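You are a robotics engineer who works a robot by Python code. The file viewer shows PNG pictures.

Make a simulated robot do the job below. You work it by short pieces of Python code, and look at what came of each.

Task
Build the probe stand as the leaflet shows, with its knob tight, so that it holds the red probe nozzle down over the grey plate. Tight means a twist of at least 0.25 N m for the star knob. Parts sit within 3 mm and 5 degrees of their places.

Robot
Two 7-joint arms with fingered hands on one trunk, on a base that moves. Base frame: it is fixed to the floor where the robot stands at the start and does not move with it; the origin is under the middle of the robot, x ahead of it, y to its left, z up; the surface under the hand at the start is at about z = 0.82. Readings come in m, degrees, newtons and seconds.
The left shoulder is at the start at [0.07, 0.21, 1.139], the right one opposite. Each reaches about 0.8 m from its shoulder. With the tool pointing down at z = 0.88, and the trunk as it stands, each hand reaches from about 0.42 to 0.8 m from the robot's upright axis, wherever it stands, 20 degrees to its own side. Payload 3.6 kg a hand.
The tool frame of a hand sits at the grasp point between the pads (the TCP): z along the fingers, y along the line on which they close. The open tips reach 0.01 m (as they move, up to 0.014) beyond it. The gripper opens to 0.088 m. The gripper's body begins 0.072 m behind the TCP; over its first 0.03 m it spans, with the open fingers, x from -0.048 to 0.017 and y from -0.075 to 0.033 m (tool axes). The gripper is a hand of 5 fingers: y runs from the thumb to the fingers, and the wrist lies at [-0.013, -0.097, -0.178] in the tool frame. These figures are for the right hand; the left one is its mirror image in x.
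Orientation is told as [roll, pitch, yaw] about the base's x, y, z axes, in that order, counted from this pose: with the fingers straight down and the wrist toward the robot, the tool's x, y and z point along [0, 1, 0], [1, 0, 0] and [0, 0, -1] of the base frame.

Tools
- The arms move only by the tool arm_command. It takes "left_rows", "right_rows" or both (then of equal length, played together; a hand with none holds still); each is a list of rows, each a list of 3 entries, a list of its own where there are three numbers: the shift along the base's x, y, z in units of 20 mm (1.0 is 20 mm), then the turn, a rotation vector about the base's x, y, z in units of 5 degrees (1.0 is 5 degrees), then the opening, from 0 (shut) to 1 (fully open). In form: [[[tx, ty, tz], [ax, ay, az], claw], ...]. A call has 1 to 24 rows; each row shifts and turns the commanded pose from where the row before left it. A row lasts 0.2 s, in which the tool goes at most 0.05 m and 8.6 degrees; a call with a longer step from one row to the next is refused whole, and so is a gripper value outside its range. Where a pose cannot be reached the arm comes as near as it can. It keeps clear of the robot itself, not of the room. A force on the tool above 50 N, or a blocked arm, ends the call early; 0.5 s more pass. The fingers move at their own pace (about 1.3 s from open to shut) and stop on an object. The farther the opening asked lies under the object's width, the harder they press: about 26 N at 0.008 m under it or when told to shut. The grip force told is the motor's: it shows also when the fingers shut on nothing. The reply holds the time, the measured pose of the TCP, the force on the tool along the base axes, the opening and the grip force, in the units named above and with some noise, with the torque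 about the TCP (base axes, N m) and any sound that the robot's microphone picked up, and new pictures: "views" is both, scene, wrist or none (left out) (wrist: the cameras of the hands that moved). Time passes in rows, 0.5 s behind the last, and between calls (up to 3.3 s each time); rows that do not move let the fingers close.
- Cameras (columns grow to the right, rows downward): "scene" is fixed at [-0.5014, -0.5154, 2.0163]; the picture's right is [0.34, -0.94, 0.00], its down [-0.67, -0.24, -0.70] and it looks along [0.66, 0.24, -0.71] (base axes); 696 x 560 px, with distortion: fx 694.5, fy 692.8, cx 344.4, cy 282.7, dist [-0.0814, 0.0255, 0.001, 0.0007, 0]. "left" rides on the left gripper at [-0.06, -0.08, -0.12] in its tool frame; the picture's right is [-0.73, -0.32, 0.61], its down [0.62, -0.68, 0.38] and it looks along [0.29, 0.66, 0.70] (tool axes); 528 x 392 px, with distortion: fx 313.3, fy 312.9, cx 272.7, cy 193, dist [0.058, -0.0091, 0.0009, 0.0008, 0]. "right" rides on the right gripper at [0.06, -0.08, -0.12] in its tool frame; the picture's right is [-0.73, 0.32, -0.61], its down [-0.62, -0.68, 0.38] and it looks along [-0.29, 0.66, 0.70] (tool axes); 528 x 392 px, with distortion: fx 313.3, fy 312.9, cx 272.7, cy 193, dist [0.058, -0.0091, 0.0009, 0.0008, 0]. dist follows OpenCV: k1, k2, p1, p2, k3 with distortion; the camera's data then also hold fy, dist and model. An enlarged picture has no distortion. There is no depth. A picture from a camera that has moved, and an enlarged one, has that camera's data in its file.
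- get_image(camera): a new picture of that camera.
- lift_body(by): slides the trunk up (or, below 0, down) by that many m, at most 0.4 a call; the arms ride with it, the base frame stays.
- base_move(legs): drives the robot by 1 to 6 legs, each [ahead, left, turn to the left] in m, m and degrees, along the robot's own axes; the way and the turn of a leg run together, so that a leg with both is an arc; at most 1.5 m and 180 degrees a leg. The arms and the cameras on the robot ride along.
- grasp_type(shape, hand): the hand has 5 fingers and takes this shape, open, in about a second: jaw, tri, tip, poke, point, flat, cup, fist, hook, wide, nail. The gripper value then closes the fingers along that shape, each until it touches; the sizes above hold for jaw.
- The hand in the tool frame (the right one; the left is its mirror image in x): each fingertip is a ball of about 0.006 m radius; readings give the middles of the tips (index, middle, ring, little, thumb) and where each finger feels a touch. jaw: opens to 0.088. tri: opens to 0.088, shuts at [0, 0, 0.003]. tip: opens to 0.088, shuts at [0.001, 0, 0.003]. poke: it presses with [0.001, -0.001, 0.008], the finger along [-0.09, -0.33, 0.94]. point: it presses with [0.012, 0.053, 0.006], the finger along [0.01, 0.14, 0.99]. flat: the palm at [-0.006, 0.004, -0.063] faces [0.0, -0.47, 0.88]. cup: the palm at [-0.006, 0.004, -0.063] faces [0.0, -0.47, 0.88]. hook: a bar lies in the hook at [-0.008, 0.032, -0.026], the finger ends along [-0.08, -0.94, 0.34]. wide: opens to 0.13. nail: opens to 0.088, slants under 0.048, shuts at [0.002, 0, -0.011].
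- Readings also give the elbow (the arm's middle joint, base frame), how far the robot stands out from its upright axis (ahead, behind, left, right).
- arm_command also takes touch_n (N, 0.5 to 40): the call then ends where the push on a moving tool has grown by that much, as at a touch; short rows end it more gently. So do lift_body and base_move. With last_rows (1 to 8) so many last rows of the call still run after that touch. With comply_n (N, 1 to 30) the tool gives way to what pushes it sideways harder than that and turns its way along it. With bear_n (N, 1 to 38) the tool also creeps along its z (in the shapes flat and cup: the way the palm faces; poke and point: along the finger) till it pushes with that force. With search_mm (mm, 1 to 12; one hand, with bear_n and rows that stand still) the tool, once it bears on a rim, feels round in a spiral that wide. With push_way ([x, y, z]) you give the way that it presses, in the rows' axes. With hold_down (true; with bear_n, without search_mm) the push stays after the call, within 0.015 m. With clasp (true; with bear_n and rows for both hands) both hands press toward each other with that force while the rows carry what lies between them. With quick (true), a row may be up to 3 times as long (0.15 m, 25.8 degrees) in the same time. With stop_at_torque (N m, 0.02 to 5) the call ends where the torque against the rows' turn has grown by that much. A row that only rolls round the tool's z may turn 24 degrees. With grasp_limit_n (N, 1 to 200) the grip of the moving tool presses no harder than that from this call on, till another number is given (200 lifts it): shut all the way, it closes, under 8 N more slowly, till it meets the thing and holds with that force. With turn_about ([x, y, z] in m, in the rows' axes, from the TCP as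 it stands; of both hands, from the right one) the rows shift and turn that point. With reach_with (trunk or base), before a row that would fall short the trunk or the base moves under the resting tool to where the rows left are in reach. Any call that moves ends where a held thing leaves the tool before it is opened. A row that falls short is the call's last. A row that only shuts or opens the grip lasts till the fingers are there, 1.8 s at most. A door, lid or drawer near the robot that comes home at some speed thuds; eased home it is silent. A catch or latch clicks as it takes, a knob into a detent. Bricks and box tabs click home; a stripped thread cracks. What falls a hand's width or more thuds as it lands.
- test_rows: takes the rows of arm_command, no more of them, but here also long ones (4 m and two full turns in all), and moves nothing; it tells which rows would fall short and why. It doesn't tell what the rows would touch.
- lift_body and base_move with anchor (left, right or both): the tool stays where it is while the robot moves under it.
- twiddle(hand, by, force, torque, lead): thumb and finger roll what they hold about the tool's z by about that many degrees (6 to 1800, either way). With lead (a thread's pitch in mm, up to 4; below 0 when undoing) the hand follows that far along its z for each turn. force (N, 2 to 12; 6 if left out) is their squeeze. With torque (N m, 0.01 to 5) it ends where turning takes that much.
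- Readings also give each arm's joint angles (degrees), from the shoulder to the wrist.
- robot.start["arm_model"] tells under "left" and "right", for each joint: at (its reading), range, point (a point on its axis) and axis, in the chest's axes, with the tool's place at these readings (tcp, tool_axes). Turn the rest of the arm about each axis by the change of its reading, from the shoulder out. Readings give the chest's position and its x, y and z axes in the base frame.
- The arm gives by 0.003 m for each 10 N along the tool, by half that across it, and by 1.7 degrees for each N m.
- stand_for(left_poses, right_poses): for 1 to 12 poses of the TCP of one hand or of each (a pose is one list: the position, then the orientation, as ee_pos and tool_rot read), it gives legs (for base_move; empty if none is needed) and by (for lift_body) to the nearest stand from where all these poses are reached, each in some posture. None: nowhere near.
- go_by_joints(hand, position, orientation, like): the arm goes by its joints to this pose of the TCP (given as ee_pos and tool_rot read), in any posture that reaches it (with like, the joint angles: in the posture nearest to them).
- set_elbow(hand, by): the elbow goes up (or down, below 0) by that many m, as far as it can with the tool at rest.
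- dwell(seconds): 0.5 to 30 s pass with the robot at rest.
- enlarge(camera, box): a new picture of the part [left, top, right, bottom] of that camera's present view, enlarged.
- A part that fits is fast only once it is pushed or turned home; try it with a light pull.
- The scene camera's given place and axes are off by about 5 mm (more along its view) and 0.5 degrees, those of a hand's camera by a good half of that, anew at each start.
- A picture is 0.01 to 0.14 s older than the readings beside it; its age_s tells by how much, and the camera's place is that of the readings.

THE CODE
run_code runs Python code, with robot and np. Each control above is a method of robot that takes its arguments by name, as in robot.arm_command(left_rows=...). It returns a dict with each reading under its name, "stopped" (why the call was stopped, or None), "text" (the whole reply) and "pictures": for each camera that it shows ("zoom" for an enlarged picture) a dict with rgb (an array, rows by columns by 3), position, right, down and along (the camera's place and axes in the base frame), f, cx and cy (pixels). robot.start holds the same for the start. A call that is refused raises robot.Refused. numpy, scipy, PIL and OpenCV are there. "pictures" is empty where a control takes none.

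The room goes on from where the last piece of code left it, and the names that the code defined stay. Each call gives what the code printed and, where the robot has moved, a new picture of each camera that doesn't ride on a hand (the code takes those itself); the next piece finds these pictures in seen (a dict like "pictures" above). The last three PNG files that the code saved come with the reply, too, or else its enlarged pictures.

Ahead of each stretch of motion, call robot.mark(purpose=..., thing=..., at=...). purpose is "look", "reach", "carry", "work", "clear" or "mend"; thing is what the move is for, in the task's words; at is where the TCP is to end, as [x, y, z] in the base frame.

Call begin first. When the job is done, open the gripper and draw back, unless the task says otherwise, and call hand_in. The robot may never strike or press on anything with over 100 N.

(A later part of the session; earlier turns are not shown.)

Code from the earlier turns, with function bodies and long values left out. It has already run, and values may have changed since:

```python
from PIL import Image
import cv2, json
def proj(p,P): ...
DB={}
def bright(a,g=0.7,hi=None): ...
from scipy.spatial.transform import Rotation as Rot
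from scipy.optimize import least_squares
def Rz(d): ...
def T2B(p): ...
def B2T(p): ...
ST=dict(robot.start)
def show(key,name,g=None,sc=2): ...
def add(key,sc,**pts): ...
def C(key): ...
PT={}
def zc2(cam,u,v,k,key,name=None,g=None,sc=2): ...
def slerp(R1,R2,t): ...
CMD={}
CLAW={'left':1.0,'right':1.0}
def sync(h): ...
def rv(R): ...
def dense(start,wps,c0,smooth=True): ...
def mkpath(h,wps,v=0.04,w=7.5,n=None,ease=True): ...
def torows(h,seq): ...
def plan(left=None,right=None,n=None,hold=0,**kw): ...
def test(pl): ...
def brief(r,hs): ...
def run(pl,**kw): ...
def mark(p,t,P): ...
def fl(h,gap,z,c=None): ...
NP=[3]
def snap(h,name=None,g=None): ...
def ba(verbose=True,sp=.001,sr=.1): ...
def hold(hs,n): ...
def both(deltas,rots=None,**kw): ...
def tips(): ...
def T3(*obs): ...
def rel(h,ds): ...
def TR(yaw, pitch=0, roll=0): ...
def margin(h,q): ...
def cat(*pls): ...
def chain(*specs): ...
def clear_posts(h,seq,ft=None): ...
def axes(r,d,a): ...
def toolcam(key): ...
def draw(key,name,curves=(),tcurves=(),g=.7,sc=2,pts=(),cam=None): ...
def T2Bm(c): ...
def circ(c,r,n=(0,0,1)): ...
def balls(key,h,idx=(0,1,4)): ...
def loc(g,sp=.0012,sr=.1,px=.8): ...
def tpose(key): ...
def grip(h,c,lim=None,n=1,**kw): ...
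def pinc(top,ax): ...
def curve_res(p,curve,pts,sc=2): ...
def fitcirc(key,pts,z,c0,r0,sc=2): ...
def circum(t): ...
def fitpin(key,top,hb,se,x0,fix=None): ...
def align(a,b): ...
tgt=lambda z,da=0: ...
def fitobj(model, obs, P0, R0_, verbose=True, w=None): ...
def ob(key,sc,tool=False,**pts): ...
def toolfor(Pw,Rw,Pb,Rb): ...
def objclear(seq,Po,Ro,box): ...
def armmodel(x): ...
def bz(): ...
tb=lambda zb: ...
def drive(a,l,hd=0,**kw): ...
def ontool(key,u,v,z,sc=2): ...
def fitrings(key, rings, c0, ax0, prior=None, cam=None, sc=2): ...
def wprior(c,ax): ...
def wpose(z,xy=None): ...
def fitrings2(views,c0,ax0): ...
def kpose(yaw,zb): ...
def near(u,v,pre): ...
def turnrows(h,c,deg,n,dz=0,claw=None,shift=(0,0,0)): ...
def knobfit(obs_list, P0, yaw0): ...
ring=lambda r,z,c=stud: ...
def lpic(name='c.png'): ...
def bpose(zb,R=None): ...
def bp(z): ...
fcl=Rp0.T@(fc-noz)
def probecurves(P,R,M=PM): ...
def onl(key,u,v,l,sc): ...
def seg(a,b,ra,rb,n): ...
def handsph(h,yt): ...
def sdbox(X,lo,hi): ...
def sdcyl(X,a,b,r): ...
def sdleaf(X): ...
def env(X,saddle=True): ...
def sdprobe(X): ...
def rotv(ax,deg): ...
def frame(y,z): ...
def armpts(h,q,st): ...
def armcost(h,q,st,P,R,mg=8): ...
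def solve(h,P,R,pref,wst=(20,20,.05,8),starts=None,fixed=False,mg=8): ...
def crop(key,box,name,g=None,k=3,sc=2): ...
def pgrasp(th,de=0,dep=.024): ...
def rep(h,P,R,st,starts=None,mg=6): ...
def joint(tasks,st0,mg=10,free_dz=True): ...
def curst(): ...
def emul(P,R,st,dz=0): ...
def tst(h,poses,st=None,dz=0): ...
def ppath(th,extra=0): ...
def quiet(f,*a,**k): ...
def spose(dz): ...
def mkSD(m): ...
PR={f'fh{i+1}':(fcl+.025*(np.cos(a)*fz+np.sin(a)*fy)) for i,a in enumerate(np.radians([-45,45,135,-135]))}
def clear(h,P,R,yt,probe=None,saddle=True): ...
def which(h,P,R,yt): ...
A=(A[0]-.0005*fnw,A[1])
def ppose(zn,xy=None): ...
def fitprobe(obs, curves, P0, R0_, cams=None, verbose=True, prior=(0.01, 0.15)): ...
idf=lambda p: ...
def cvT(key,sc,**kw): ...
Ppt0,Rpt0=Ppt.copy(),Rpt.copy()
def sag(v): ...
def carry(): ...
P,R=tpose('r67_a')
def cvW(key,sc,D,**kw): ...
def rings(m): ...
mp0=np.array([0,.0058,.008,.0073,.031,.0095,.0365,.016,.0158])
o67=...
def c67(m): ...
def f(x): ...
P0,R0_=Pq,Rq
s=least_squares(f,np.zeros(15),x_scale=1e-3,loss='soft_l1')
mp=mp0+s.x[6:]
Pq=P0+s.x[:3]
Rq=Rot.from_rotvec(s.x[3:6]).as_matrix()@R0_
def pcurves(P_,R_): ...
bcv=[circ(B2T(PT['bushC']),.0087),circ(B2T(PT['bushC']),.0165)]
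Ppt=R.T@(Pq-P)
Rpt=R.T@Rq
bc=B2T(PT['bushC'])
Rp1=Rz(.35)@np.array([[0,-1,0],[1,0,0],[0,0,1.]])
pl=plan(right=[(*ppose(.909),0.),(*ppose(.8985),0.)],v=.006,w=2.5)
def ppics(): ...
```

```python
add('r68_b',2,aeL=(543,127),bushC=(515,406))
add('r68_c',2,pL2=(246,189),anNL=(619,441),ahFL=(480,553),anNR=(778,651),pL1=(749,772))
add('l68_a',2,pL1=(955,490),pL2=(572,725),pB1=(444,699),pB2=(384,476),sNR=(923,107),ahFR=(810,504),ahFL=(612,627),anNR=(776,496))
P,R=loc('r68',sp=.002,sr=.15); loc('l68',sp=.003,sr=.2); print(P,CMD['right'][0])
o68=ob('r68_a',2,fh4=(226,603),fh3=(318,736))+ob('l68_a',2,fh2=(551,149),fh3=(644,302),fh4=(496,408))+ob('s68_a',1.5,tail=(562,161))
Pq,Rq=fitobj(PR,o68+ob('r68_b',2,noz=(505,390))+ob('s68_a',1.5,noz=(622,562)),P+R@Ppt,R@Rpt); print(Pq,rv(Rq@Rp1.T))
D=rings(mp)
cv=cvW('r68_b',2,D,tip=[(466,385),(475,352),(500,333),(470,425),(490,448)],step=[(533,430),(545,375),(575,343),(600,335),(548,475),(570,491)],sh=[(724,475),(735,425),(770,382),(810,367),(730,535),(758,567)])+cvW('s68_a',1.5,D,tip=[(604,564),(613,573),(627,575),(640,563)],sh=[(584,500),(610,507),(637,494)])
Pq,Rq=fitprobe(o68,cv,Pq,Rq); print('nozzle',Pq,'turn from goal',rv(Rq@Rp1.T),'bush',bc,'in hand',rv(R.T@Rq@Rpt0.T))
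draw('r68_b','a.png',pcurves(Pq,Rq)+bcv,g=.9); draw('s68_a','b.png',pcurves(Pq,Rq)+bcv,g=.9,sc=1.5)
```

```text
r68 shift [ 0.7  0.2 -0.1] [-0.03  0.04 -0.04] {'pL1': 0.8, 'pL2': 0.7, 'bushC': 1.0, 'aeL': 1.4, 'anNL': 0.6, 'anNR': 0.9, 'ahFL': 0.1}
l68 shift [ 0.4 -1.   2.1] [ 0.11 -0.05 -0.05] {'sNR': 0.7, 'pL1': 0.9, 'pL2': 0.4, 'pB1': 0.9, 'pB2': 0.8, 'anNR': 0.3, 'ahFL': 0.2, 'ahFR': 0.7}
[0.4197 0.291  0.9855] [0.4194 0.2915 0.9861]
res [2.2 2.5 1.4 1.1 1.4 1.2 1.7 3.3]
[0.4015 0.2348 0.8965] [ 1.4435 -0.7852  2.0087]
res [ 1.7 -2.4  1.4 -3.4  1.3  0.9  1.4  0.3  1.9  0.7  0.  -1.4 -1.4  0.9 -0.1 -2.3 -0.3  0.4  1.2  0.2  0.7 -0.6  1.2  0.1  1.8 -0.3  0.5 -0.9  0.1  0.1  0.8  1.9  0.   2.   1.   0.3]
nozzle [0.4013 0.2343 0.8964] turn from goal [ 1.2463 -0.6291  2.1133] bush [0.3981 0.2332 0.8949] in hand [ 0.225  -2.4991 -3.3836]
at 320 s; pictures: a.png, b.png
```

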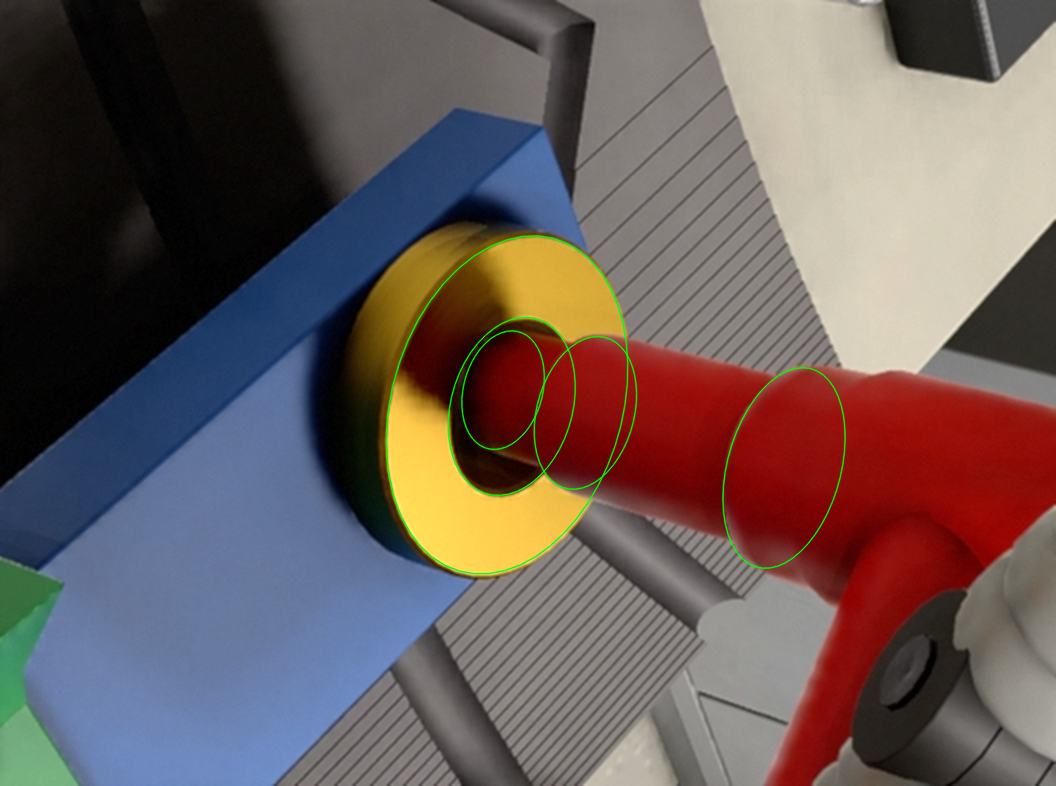

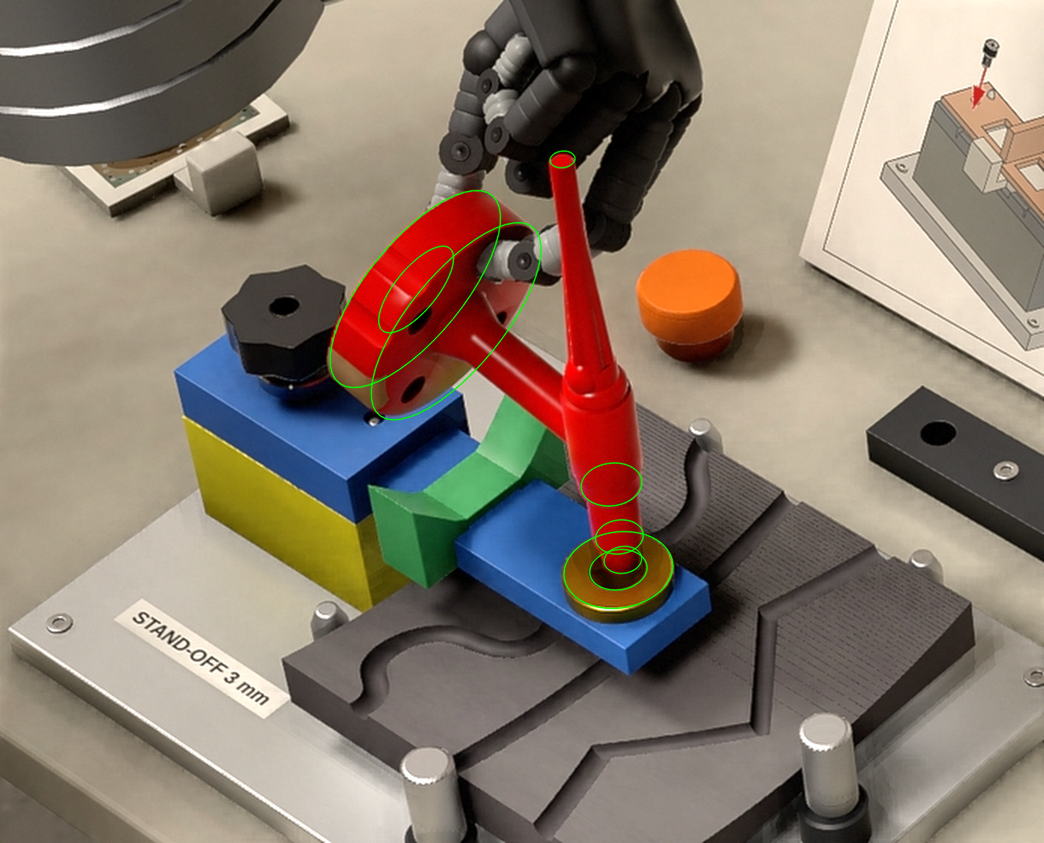

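```python
CMD['right']=(P,R); Ppt=R.T@(Pq-P); Rpt=R.T@Rq
xy=bc[:2]+[-.0004,-.0001]
zs=[.8968,.8960,.894,.891,.888,.8855,.883,.880,.876,.872,.868,.865,.863,.8615,.860,.8588]
rows=[(*ppose(z,xy),0.) for z in zs]
test({'right':rows})
mark('carry','red probe',ppose(.8624)[0])
r=run({'right':rows},touch_n=4); print(ppose(.8624,xy)[0])
ppics(); show(f'r{NP[0]}_a','a.png',.9)
```

```text
16 rows: every row is in reach
right fingertips at the last pose, as now bent (base frame): [[0.492, 0.13, 0.936], [0.478, 0.132, 0.948], [0.506, 0.123, 1.0], [0.502, 0.125, 1.01], [0.494, 0.153, 0.948]]
t 323.3 stopped: stopped in row 15 (right hand): the force on the tool changed by as much as was asked; the commanded pose now lies on the row's line, as far along as the tool got
   | right_touch: [[0.0068, 0.0066, 0.0032], [-0.0062, 0.0071, 0.0027], -, -, [-0.0012, -0.0111, 0.0021]]
   | right joints allow a turn about the tool's z of: [20.0, -120.0]
   | stopped in row 15 (right hand): the force on the tool changed by as much as was asked; the commanded pose now lies on the row's line, as far along as the tool got
 right P [0.42   0.2907 0.9509] dP [ 0.8 -0.3  4.5] dR [ 0.   0.1 -0.1] F [ 0.6  0.5 -0.1] M [-0.01 -0.03 -0.04] op 0.0077 gf 26.4 q [95, 7, -140, 92, 129, -74, 146]
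[0.4191 0.291  0.95  ]
69
at 323 s; pictures: scene, c.png, b.png, a.png
```

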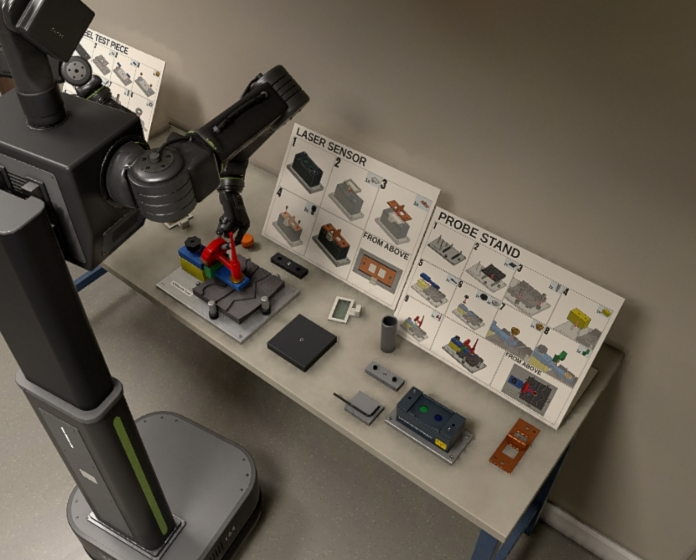

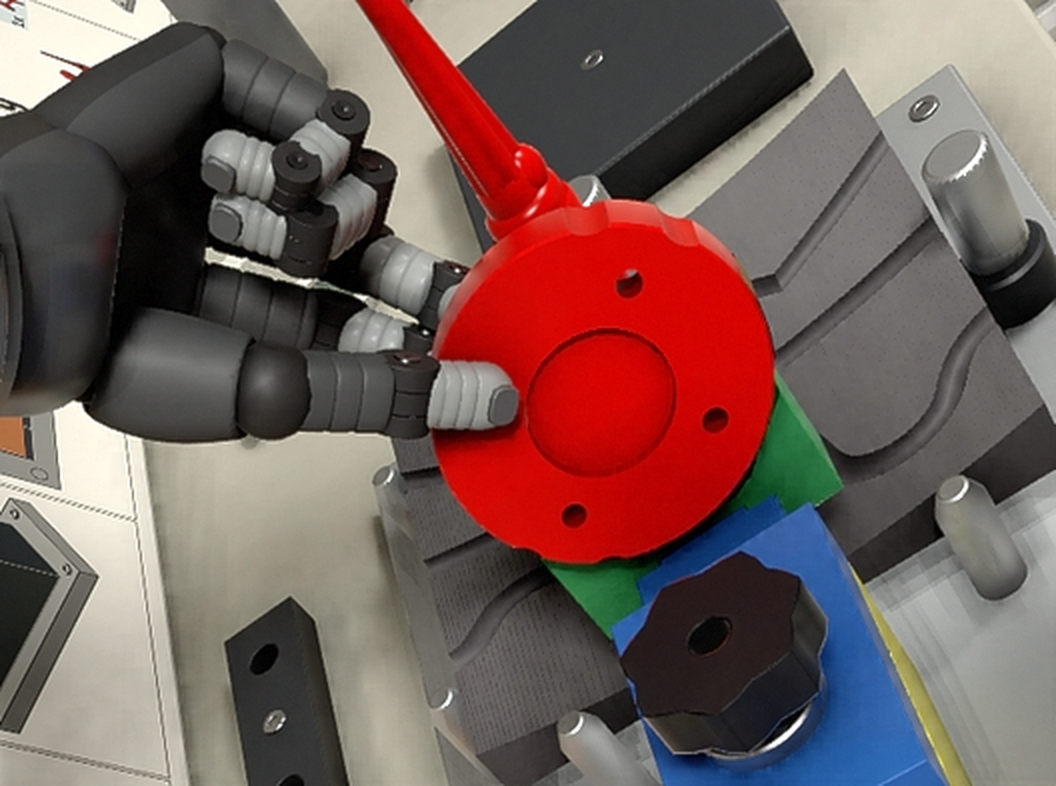

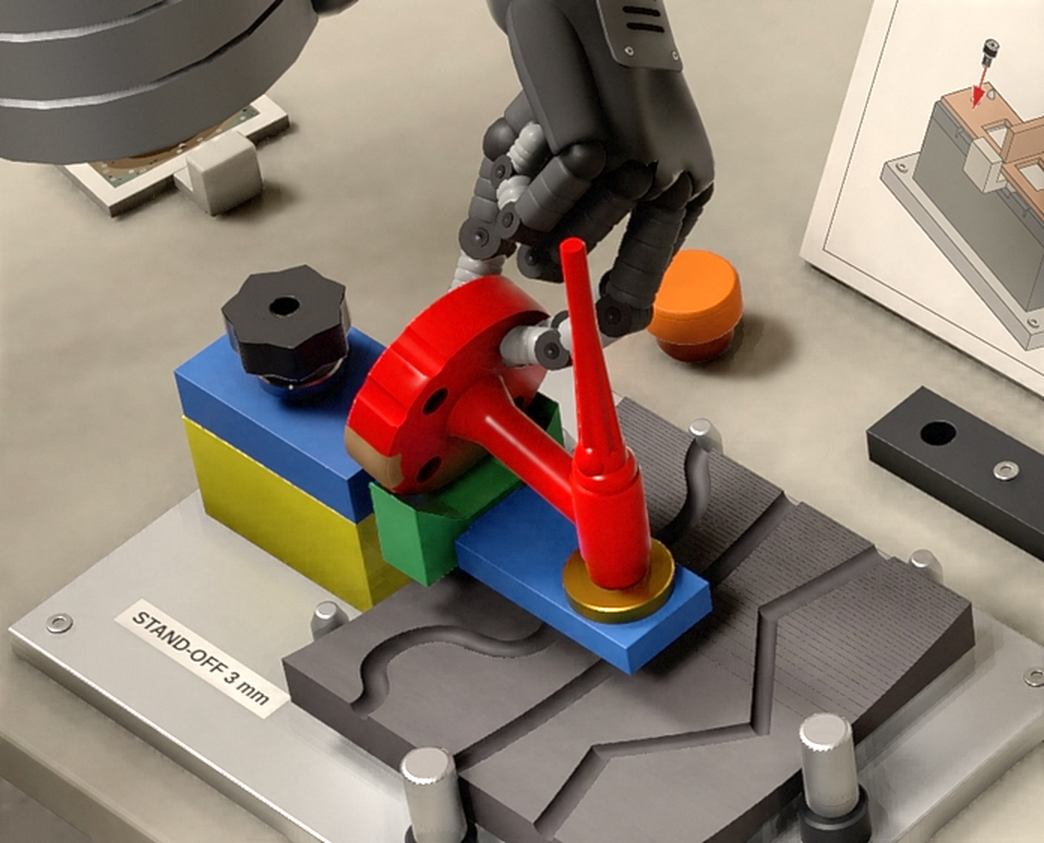

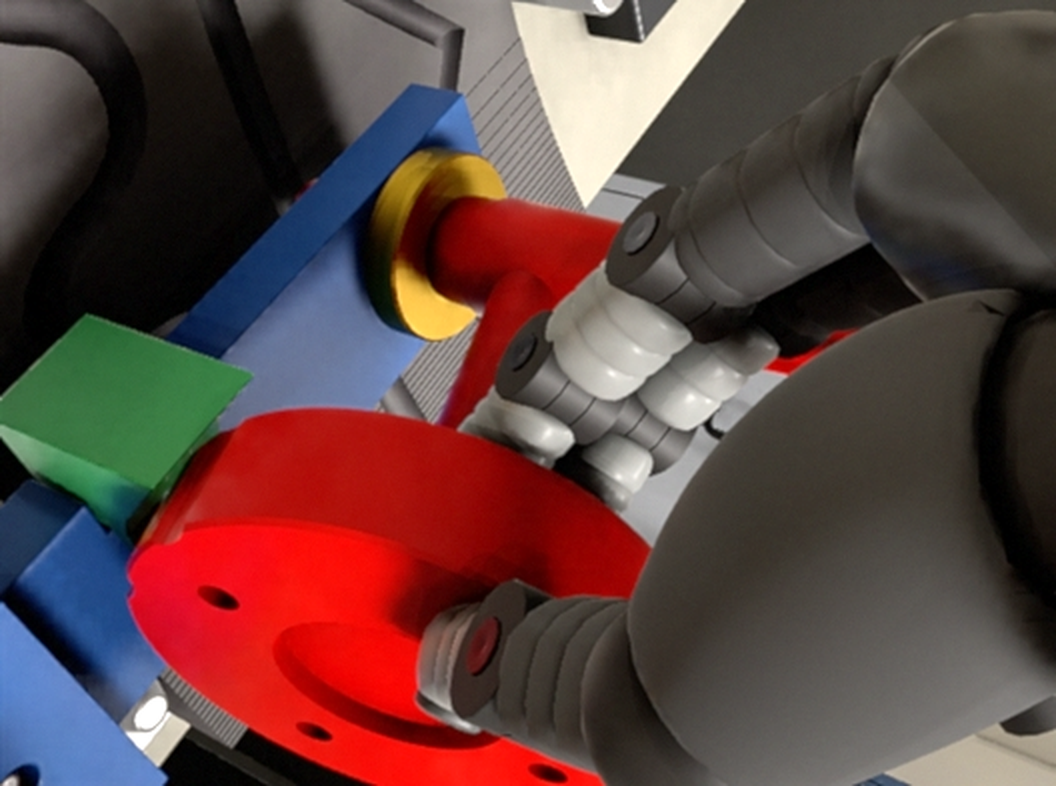

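```python
add('l69_a',2,pL1=(955,490),pL2=(572,725),pB1=(444,699),pB2=(384,476),sNR=(923,107),ahFR=(810,505),ahFL=(612,627),anNR=(776,497)); loc('l69',sp=.003,sr=.2)
add('r69_a',2,aeL=(463,95),pL1=(151,712),ahFR=(168,780),anNL=(83,505),ahFL=(3,603)); P,R=loc('r69',sp=.002,sr=.15)
o69=ob('r69_a',2,fh4=(218,597),fh3=(314,732),fh2=(547,773))+ob('l69_a',2,fh2=(628,283),fh3=(715,420),fh4=(573,515))+ob('s69_a',1.5,tail=(572,245))
Pq,Rq=fitobj(PR,o69,np.array([*bc[:2],.8624]),Rp1); print('nozzle',Pq,'shoulder',Pq+Rq@[0,0,.0325],'turn',rv(Rq@Rp1.T),bc)
CMD['right']=(P,R); cl=CLAW['right']; CLAW['right']=.36
Rend=slerp(R,A[1],.35)
pl=plan(right=[(P-.03*R[:,2],R,.36),(P-.06*R[:,2]+[.004,.003,0],slerp(R,Rend,.25),.36),(np.array([.525,.315,1.05]),Rend,.36)],v=.022,w=7)
test(pl); print([clear('right',b[0],b[1],.022,(Pq,Rq)) for b in [(P,R)]+pl['right']]); CLAW['right']=cl
```

```text
l69 shift [ 0.7 -0.4  1.9] [ 0.11 -0.07 -0.02] {'sNR': 0.6, 'pL1': 0.9, 'pL2': 0.3, 'pB1': 0.9, 'pB2': 0.7, 'anNR': 0.5, 'ahFL': 0.4, 'ahFR': 0.8}
r69 shift [-0.3  0.1  0.2] [-0.06  0.03 -0.09] {'pL1': 0.7, 'aeL': 0.3, 'anNL': 0.5, 'ahFL': 0.1, 'ahFR': 1.4}
res [1.1 0.7 0.7 1.8 0.9 0.7 0.6]
nozzle [0.3985 0.2347 0.8629] shoulder [0.3987 0.2342 0.8954] turn [ 0.861   0.4589 -0.33  ] [0.3981 0.2332 0.8949]
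9 rows: every row is in reach
right fingertips at the last pose, as now bent (base frame): [[0.606, 0.122, 1.04], [0.595, 0.119, 1.042], [0.594, 0.097, 1.099], [0.585, 0.095, 1.106], [0.597, 0.139, 1.055]]
[{'env': 29, 'fl': 5, 'neck': 12, 'body': 18, 'tail': 17}, {'env': 38, 'fl': 4, 'neck': 23, 'body': 24, 'tail': 20}, {'env': 54, 'fl': 16, 'neck': 42, 'body': 37, 'tail': 29}, {'env': 71, 'fl': 36, 'neck': 61, 'body': 53, 'tail': 41}, {'env': 88, 'fl': 53, 'neck': 79, 'body': 71, 'tail': 55}, {'env': 105, 'fl': 69, 'neck': 97, 'body': 89, 'tail': 70}, {'env': 121, 'fl': 86, 'neck': 114, 'body': 109, 'tail': 86}, {'env': 130, 'fl': 102, 'neck': 131, 'body': 129, 'tail': 102}, {'env': 133, 'fl': 114, 'neck': 144, 'body': 145, 'tail': 115}, {'env': 130, 'fl': 120, 'neck': 150, 'body': 153, 'tail': 121}]
at 323 s; pictures: scene
```

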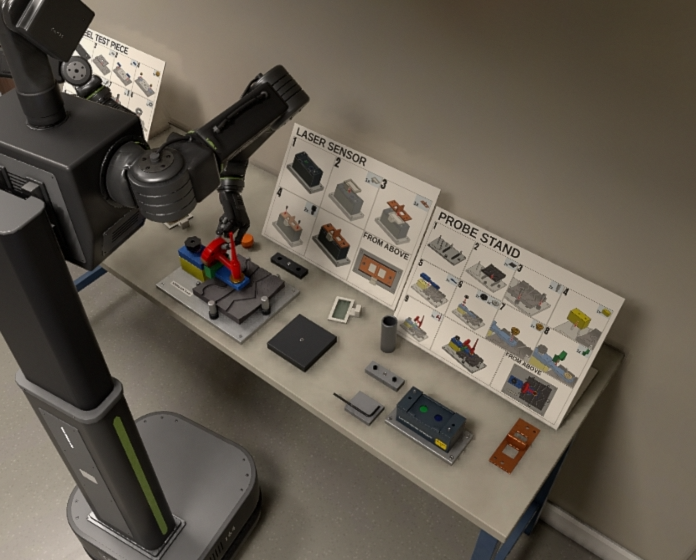

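```python
mark('clear','red probe',np.array([.525,.315,1.05]))
CLAW['right']=.38
r=run(hold(['right'],1)); print(ST['right_fingertips'])
pl=plan(right=[(P-.03*R[:,2],R,.38),(P-.06*R[:,2]+[.004,.003,0],slerp(R,Rend,.25),.38),(np.array([.525,.315,1.05]),Rend,.8)],v=.022,w=7)
r=run(pl)
NP[0]+=1; n=NP[0]; k=snap('right','a.png',.8)
zc2('left',317,45,3,f'l{n}_a','c.png',.9)
u,v=proj(seen['scene'],T2B(np.array([.4,.26,.92])))[0]; zc2('scene',u,v,4.5,f's{n}_a','b.png',.8,1.5); print(n)
```

```text
t 325.0 stopped: None
   | left_mean force: [0.08, -0.02, 0.29]
   | right_mean force: [0.08, 0.12, -0.03]
   | right joints allow a turn about the tool's z of: [20.0, -120.0]
 right P [0.4191 0.2909 0.9503] dP [-0.3  0.  -1.5] dR [ 0.1 -0.  -0. ] F [ 0.5  0.4 -0.3] M [-0.02  0.02 -0.01] op 0.0341 gf 0.1 q [95, 7, -140, 92, 128, -74, 146]
[[0.0068, 0.0213, 0.0032], [-0.0068, 0.0236, 0.0025], [-0.02, -0.0052, -0.0468], [-0.0297, -0.0081, -0.0533], [-0.0002, -0.0228, 0.0023]]
t 327.4 stopped: None
   | right joints allow a turn about the tool's z of: [50.0, -90.0]
 right P [0.5252 0.3157 1.0485] dP [ 0.2  0.7 -1.5] dR [0.2 0.2 0.2] F [-0.1  0.1 -0.4] M [ 0.03 -0.03 -0.07] op 0.0695 gf 0.0 q [111, 22, -132, 104, 110, -64, 135]
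70
at 327 s; pictures: scene, a.png, c.png, b.png
```

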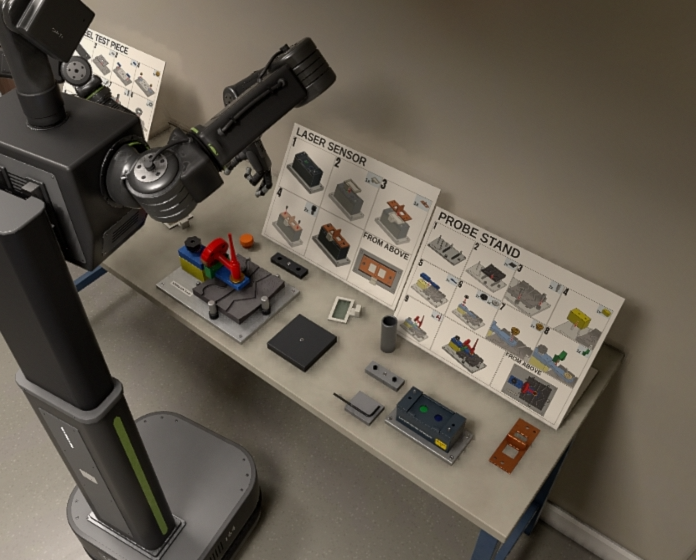

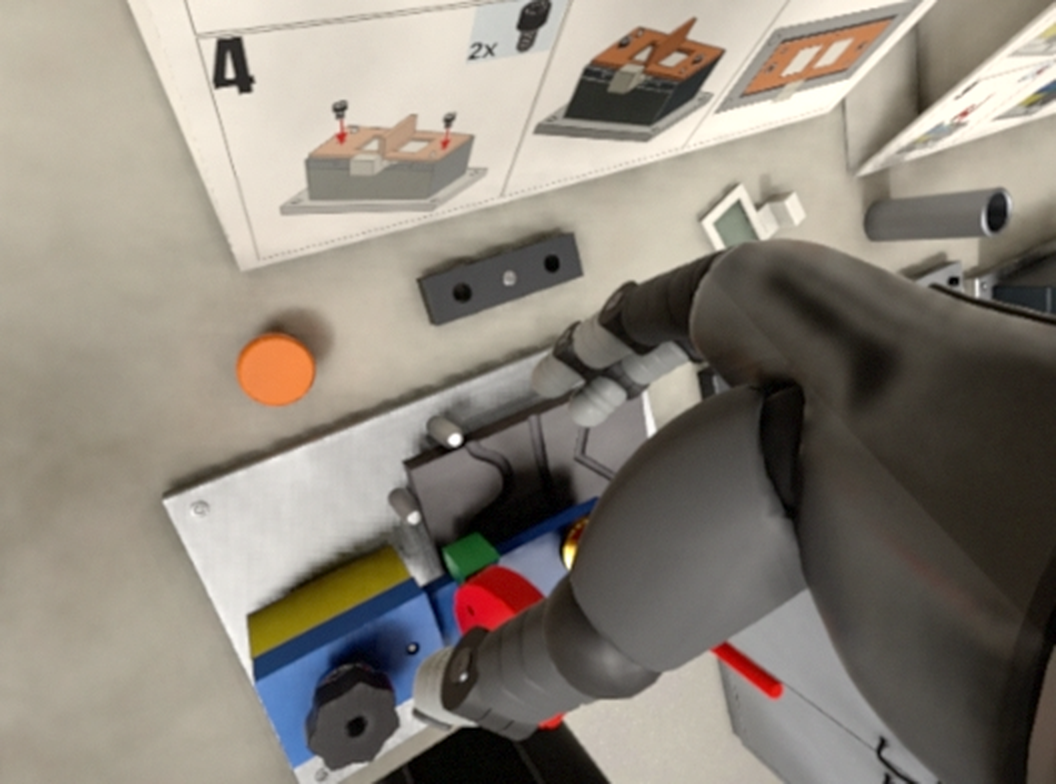

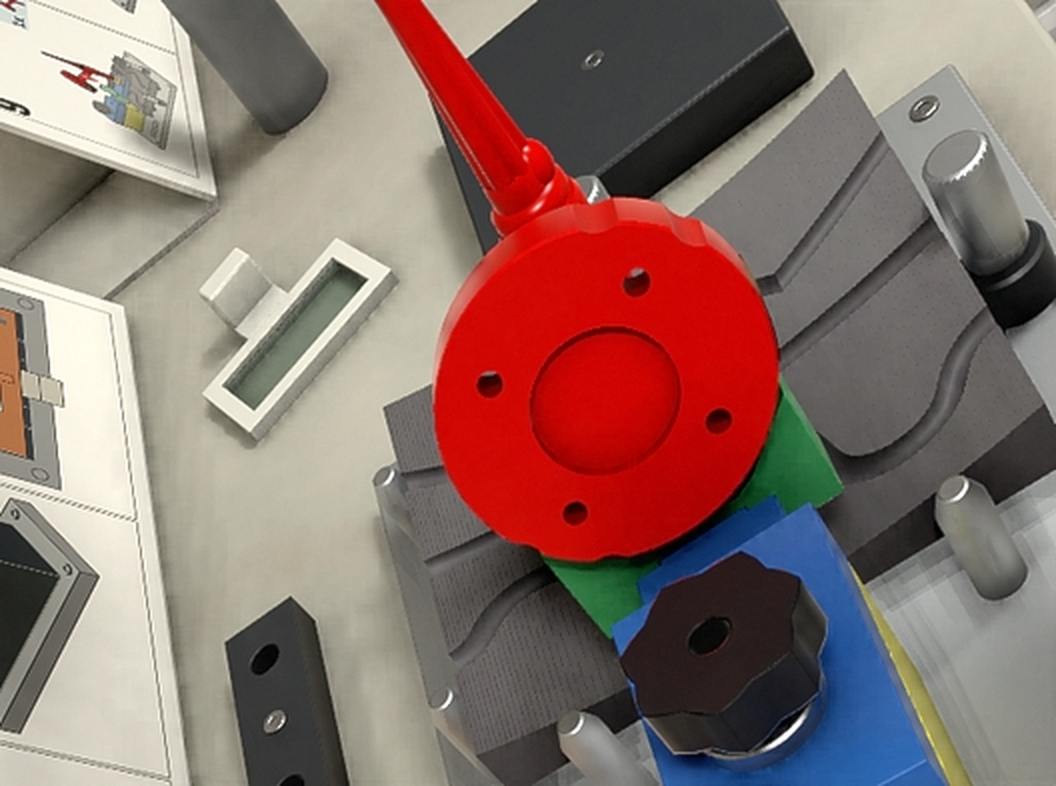

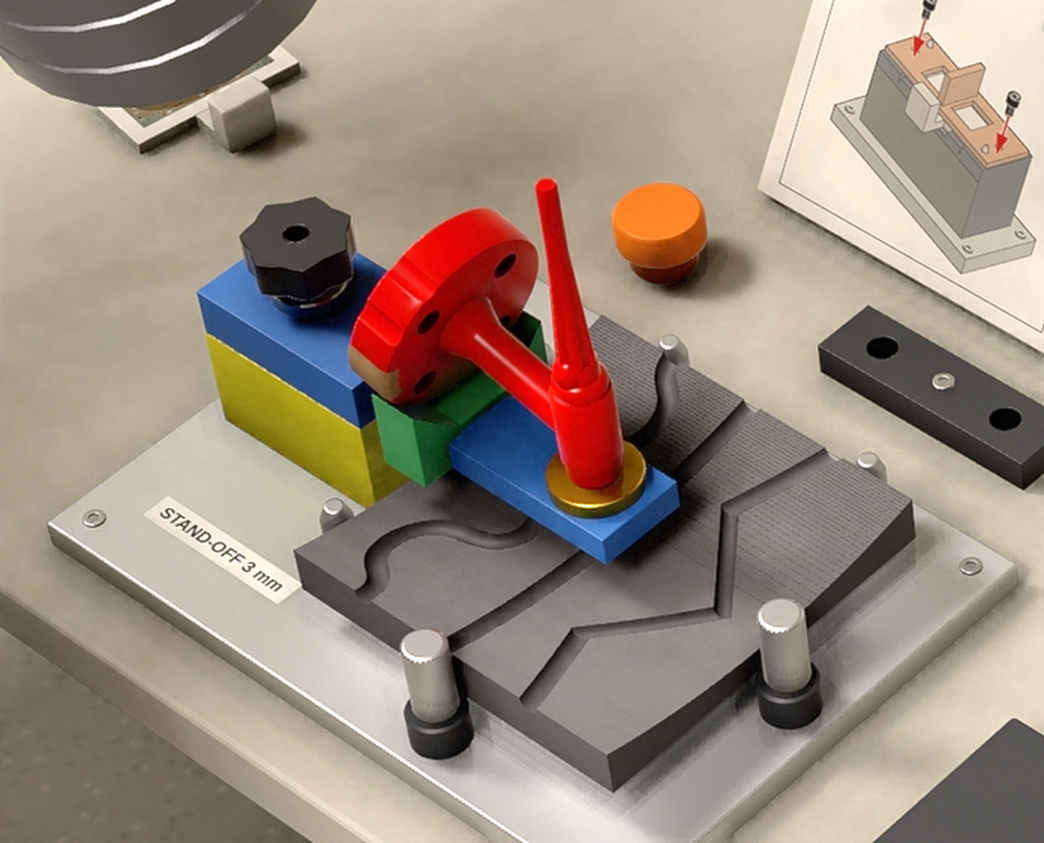

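```python
add('l70_a',2,pL1=(955,490),pL2=(572,725),pB1=(444,699),pB2=(384,476),sNR=(923,107),ahFR=(810,505),ahFL=(612,627),anNR=(776,497)); loc('l70',sp=.003,sr=.2)
add('r70_full',2,pL2=(414,518),pB1=(454,439),post=(412,648),sFL=(200,508)); loc('r70',sp=.002,sr=.15)
o=ob('l70_a',2,fh1=(489,383),fh2=(636,281),fh3=(718,421),fh4=(574,513))+ob('s70_a',1.5,tail=(546,185))+ob('r70_full',2,tail=(776,690))
Pq,Rq=fitobj(PR,o,np.array([*bc[:2],.8624]),Rp1); print('nozzle',Pq,'shoulder',Pq+Rq@[0,0,.0325],'turn',rv(Rq@Rp1.T),bc,'flange',Pq+Rq@fcl)
x=knobfit([('l53_a',2,'c',(514,384))]+[('l53_a',2,'t',q) for q in [(427,567),(597,489),(332,506),(373,361),(515,232),(668,209)]],np.array([.397,.374,.9236]),0)
x=knobfit([('l70_a',2,'c',(709,635))]+[('l70_a',2,'t',q) for q in [(620,662),(664,591),(739,550),(797,574),(790,650),(718,715),(640,718)]],np.array([.397,.374,.9236]),0)
a=np.concatenate([DB['S0']['rgb'][10:540,40:660],robot.get_image(camera='scene')['pictures']['scene']['rgb'][10:540,40:660]],1); Image.fromarray(bright(a,.85)).resize((1860,795),Image.LANCZOS).save('a.png')
zc2('scene',495,370,5.5,'s70_leaf','b.png',.9,1.5)
zc2('scene',225,280,6,'s70_b','c.png',.8,1.5)
```

```text
l70 shift [ 0.8 -0.6  1.8] [ 0.12 -0.06 -0.02] {'sNR': 0.6, 'pL1': 0.9, 'pL2': 0.3, 'pB1': 0.8, 'pB2': 0.7, 'anNR': 0.5, 'ahFL': 0.4, 'ahFR': 0.7}
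r70 shift [-0.5  0.1 -0. ] [0.02 0.01 0.03] {'sFL': 0.7, 'post': 0.4, 'pL2': 0.3, 'pB1': 0.3}
res [0.1 0.2 0.2 0.2 0.3 0.8]
nozzle [0.3988 0.2372 0.8631] shoulder [0.3982 0.2362 0.8956] turn [ 1.7523 -0.9725 -0.5088] [0.3981 0.2332 0.8949] flange [0.3978 0.3085 0.9365]
knob [ 0.3964  0.3732  0.925  27.9847] yaw mod 28.0 res [0.4 0.5 1.3 0.8 0.8 1.2 0.5]
knob [ 0.397   0.3735  0.9246 29.1175] yaw mod 29.1 res [0.8 0.9 1.9 0.6 1.6 0.3 0.8 1.6]
at 327 s; pictures: a.png, b.png, c.png
```

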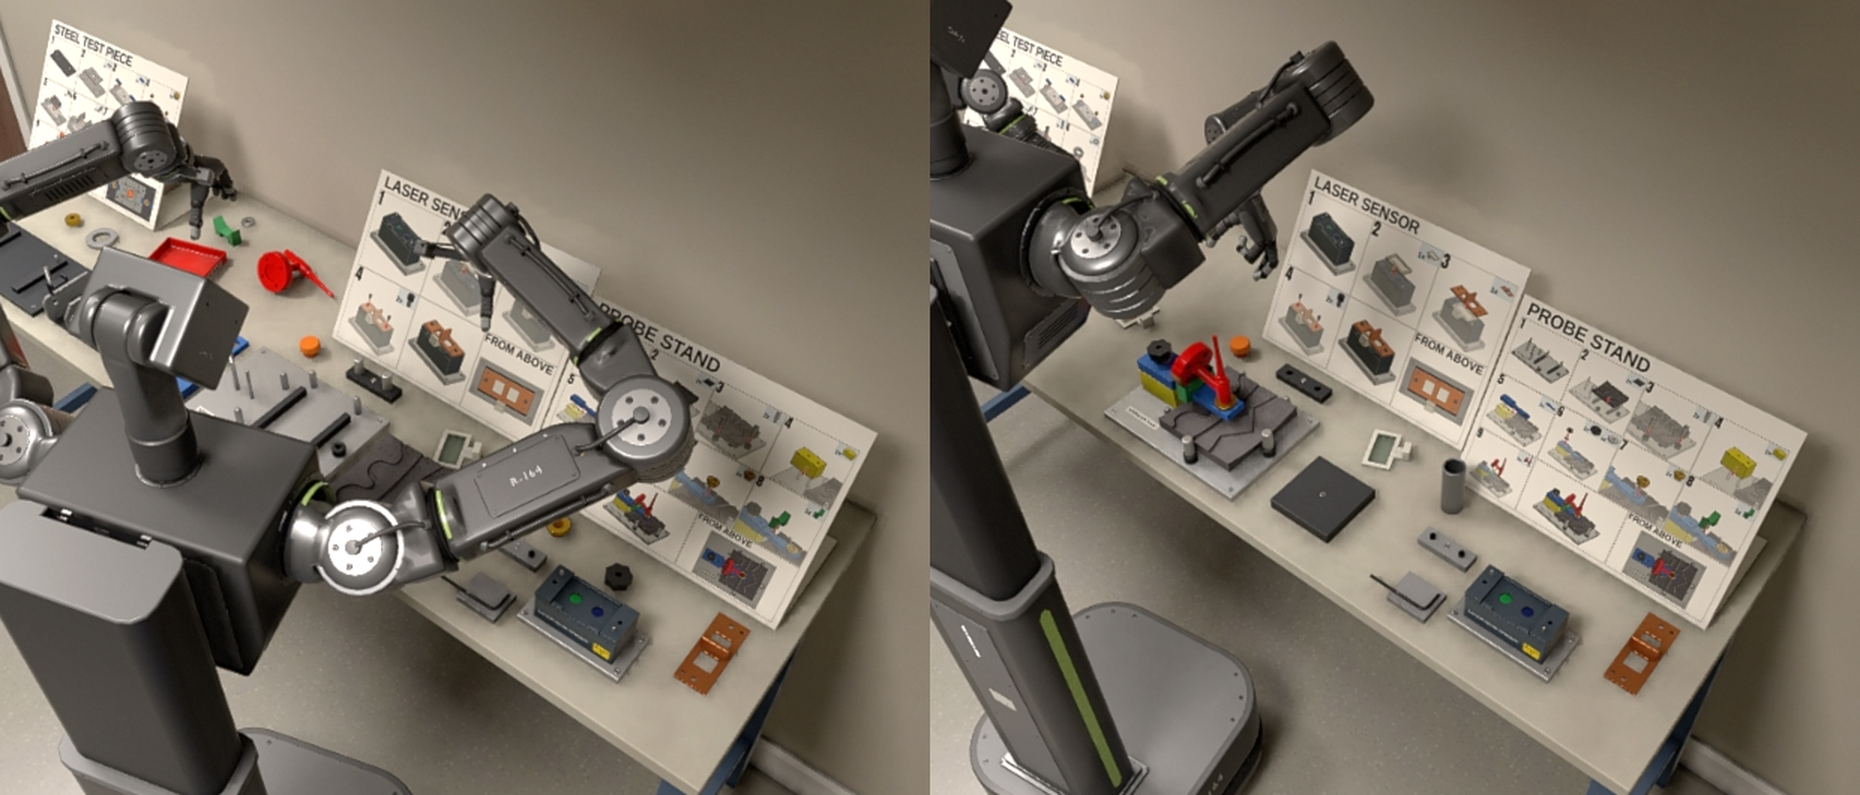

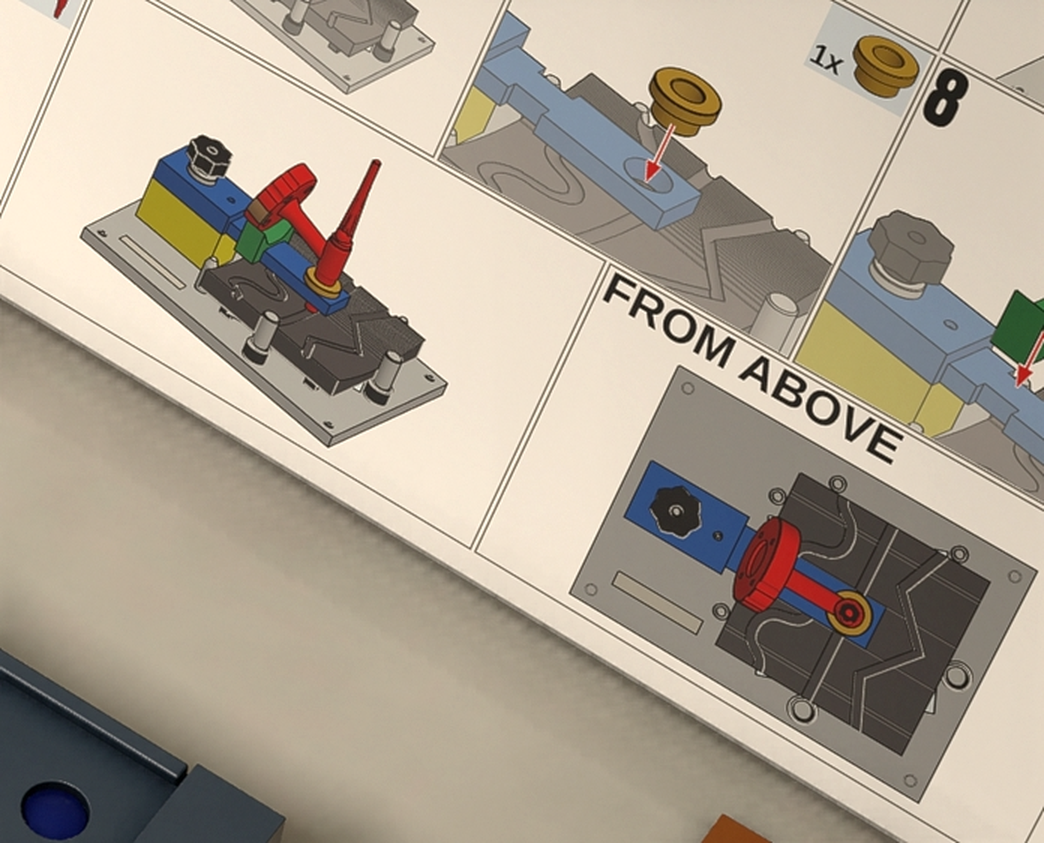

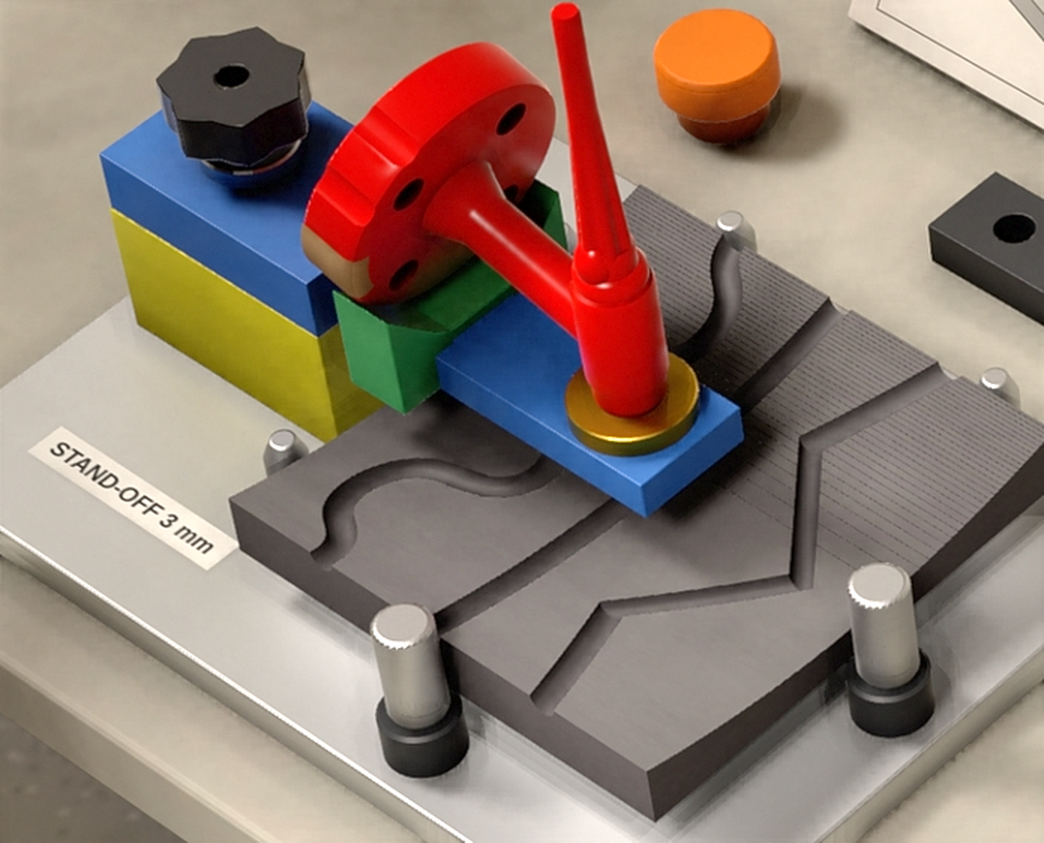

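```python
D=rings(mp)
def edgepts(key,pred,nrm,sc,w=8):
    a=DB[key]['rgb'].astype(float); red=cv2.GaussianBlur(a[...,0]-(a[...,1]+a[...,2])/2,(0,0),.6); out=[]
    from scipy.ndimage import map_coordinates as mc
    for p,n in zip(pred,nrm):
        t=np.linspace(-w,w,65); v=mc(red,[p[1]+t*n[1],p[0]+t*n[0]],order=1); g=-np.gradient(v); i=g.argmax()
        if v[:8].mean()-v[-8:].mean()>40: out.append(tuple((p+t[i]*n+.5)*sc-.5))
    return out
def silh(key,sc,name,P_,R_):
    c,rr,nn=D[name]; uv=proj(C(key),T2Bm(circ(P_+R_@np.array(c),rr,R_@np.array(nn))))[:-1]
    oc,_,_=D['back' if name=='face' else 'face']; d=proj(C(key),T2B(P_+R_@np.array(c)))[0]-proj(C(key),T2B(P_+R_@np.array(oc)))[0]
    tg=np.roll(uv,-1,0)-np.roll(uv,1,0); n=np.c_[tg[:,1],-tg[:,0]]; n/=np.linalg.norm(n,axis=1)[:,None]; n*=np.sign(((uv-uv.mean(0))*n).sum(1))[:,None]
    m=(n@d/np.linalg.norm(d))>.25; return edgepts(key,uv[m],n[m],sc,6)
Pn=np.array([*bc[:2],.8626])
cv=cvW('s70_b',1.5,D,sh=[(596,404),(610,413),(630,416),(650,410),(664,395)],face=silh('s70_b',1.5,'face',Pn,Rp1),back=[(555,110),(548,150),(543,75)])
Pf,Rf=fitprobe(o+ob('s70_b',1.5,tail=(566,12)),cv,Pn,Rp1); print('nozzle',Pf,'shoulder',Pf+Rf@[0,0,.0325],'turn',rv(Rf@Rp1.T),'flange',Pf+Rf@fcl,'nominal',Pn+Rp1@fcl)
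draw('s70_b','a.png',pcurves(Pn,Rp1),g=.8,sc=1.5); draw('l70_a','b.png',pcurves(Pn,Rp1),g=.9)
```

```text
res [ 1.1  0.3  1.1  0.7  0.7 -0.4  1.1 -0.6  0.7  0.7  0.6 -0.   0.4  0.6  0.9 -0.2 -0.   0.  -0.  -1.5 -1.6 -1.2 -0.  -0.1 -0.2  0.5 -0.1  0.1 -0.2  1.1  0.5  0.6  0.4  0.8  0.9  0.9  0.9  0.8  0.3
  0.7  0.5  1.5  0.4 -4.9]
nozzle [0.3985 0.2338 0.8627] shoulder [0.398  0.2334 0.8952] turn [ 0.6755 -0.8829 -0.6482] flange [0.3977 0.3065 0.9348] nominal [0.3976 0.3067 0.9338]
at 327 s; pictures: a.png, b.png
```

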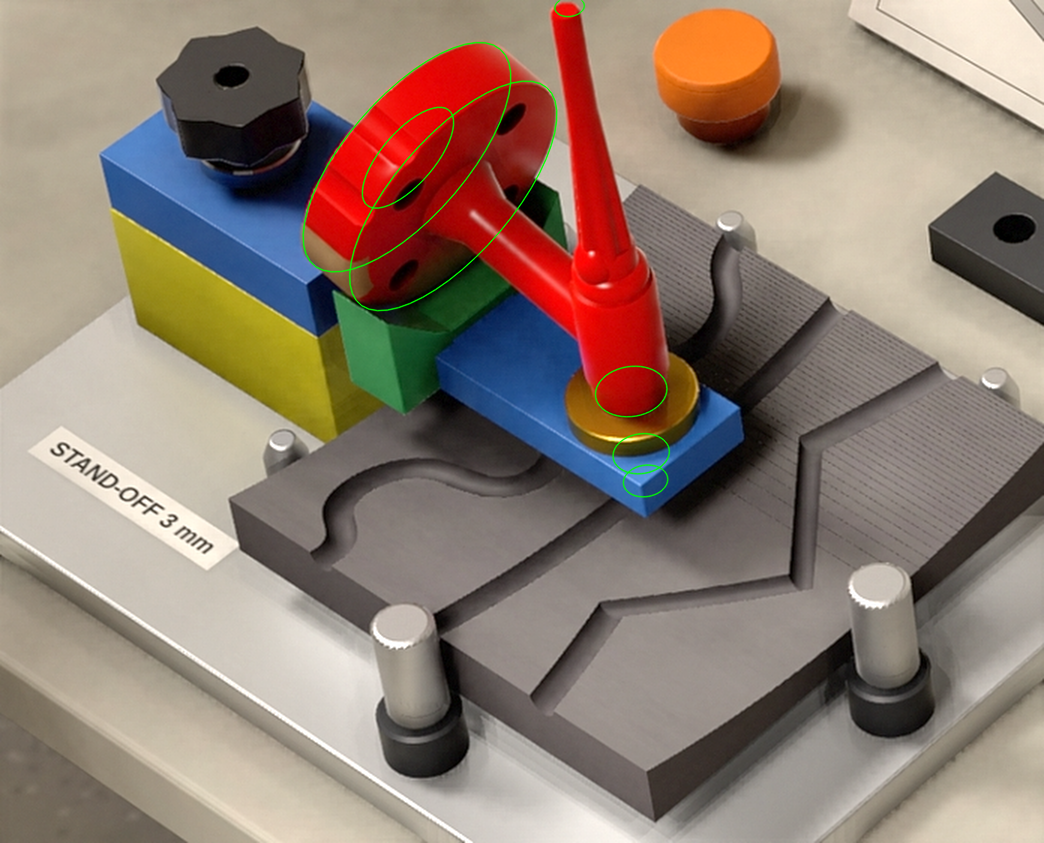

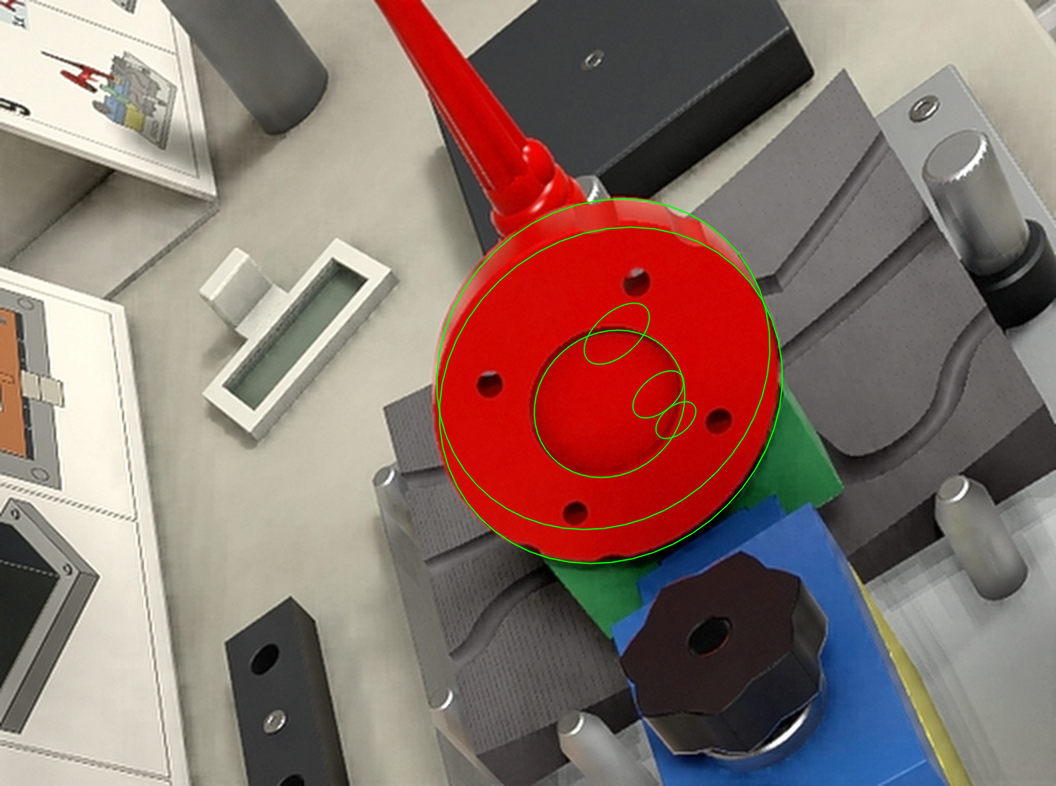

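Request:
hand_in()

```text
Handed in.
```

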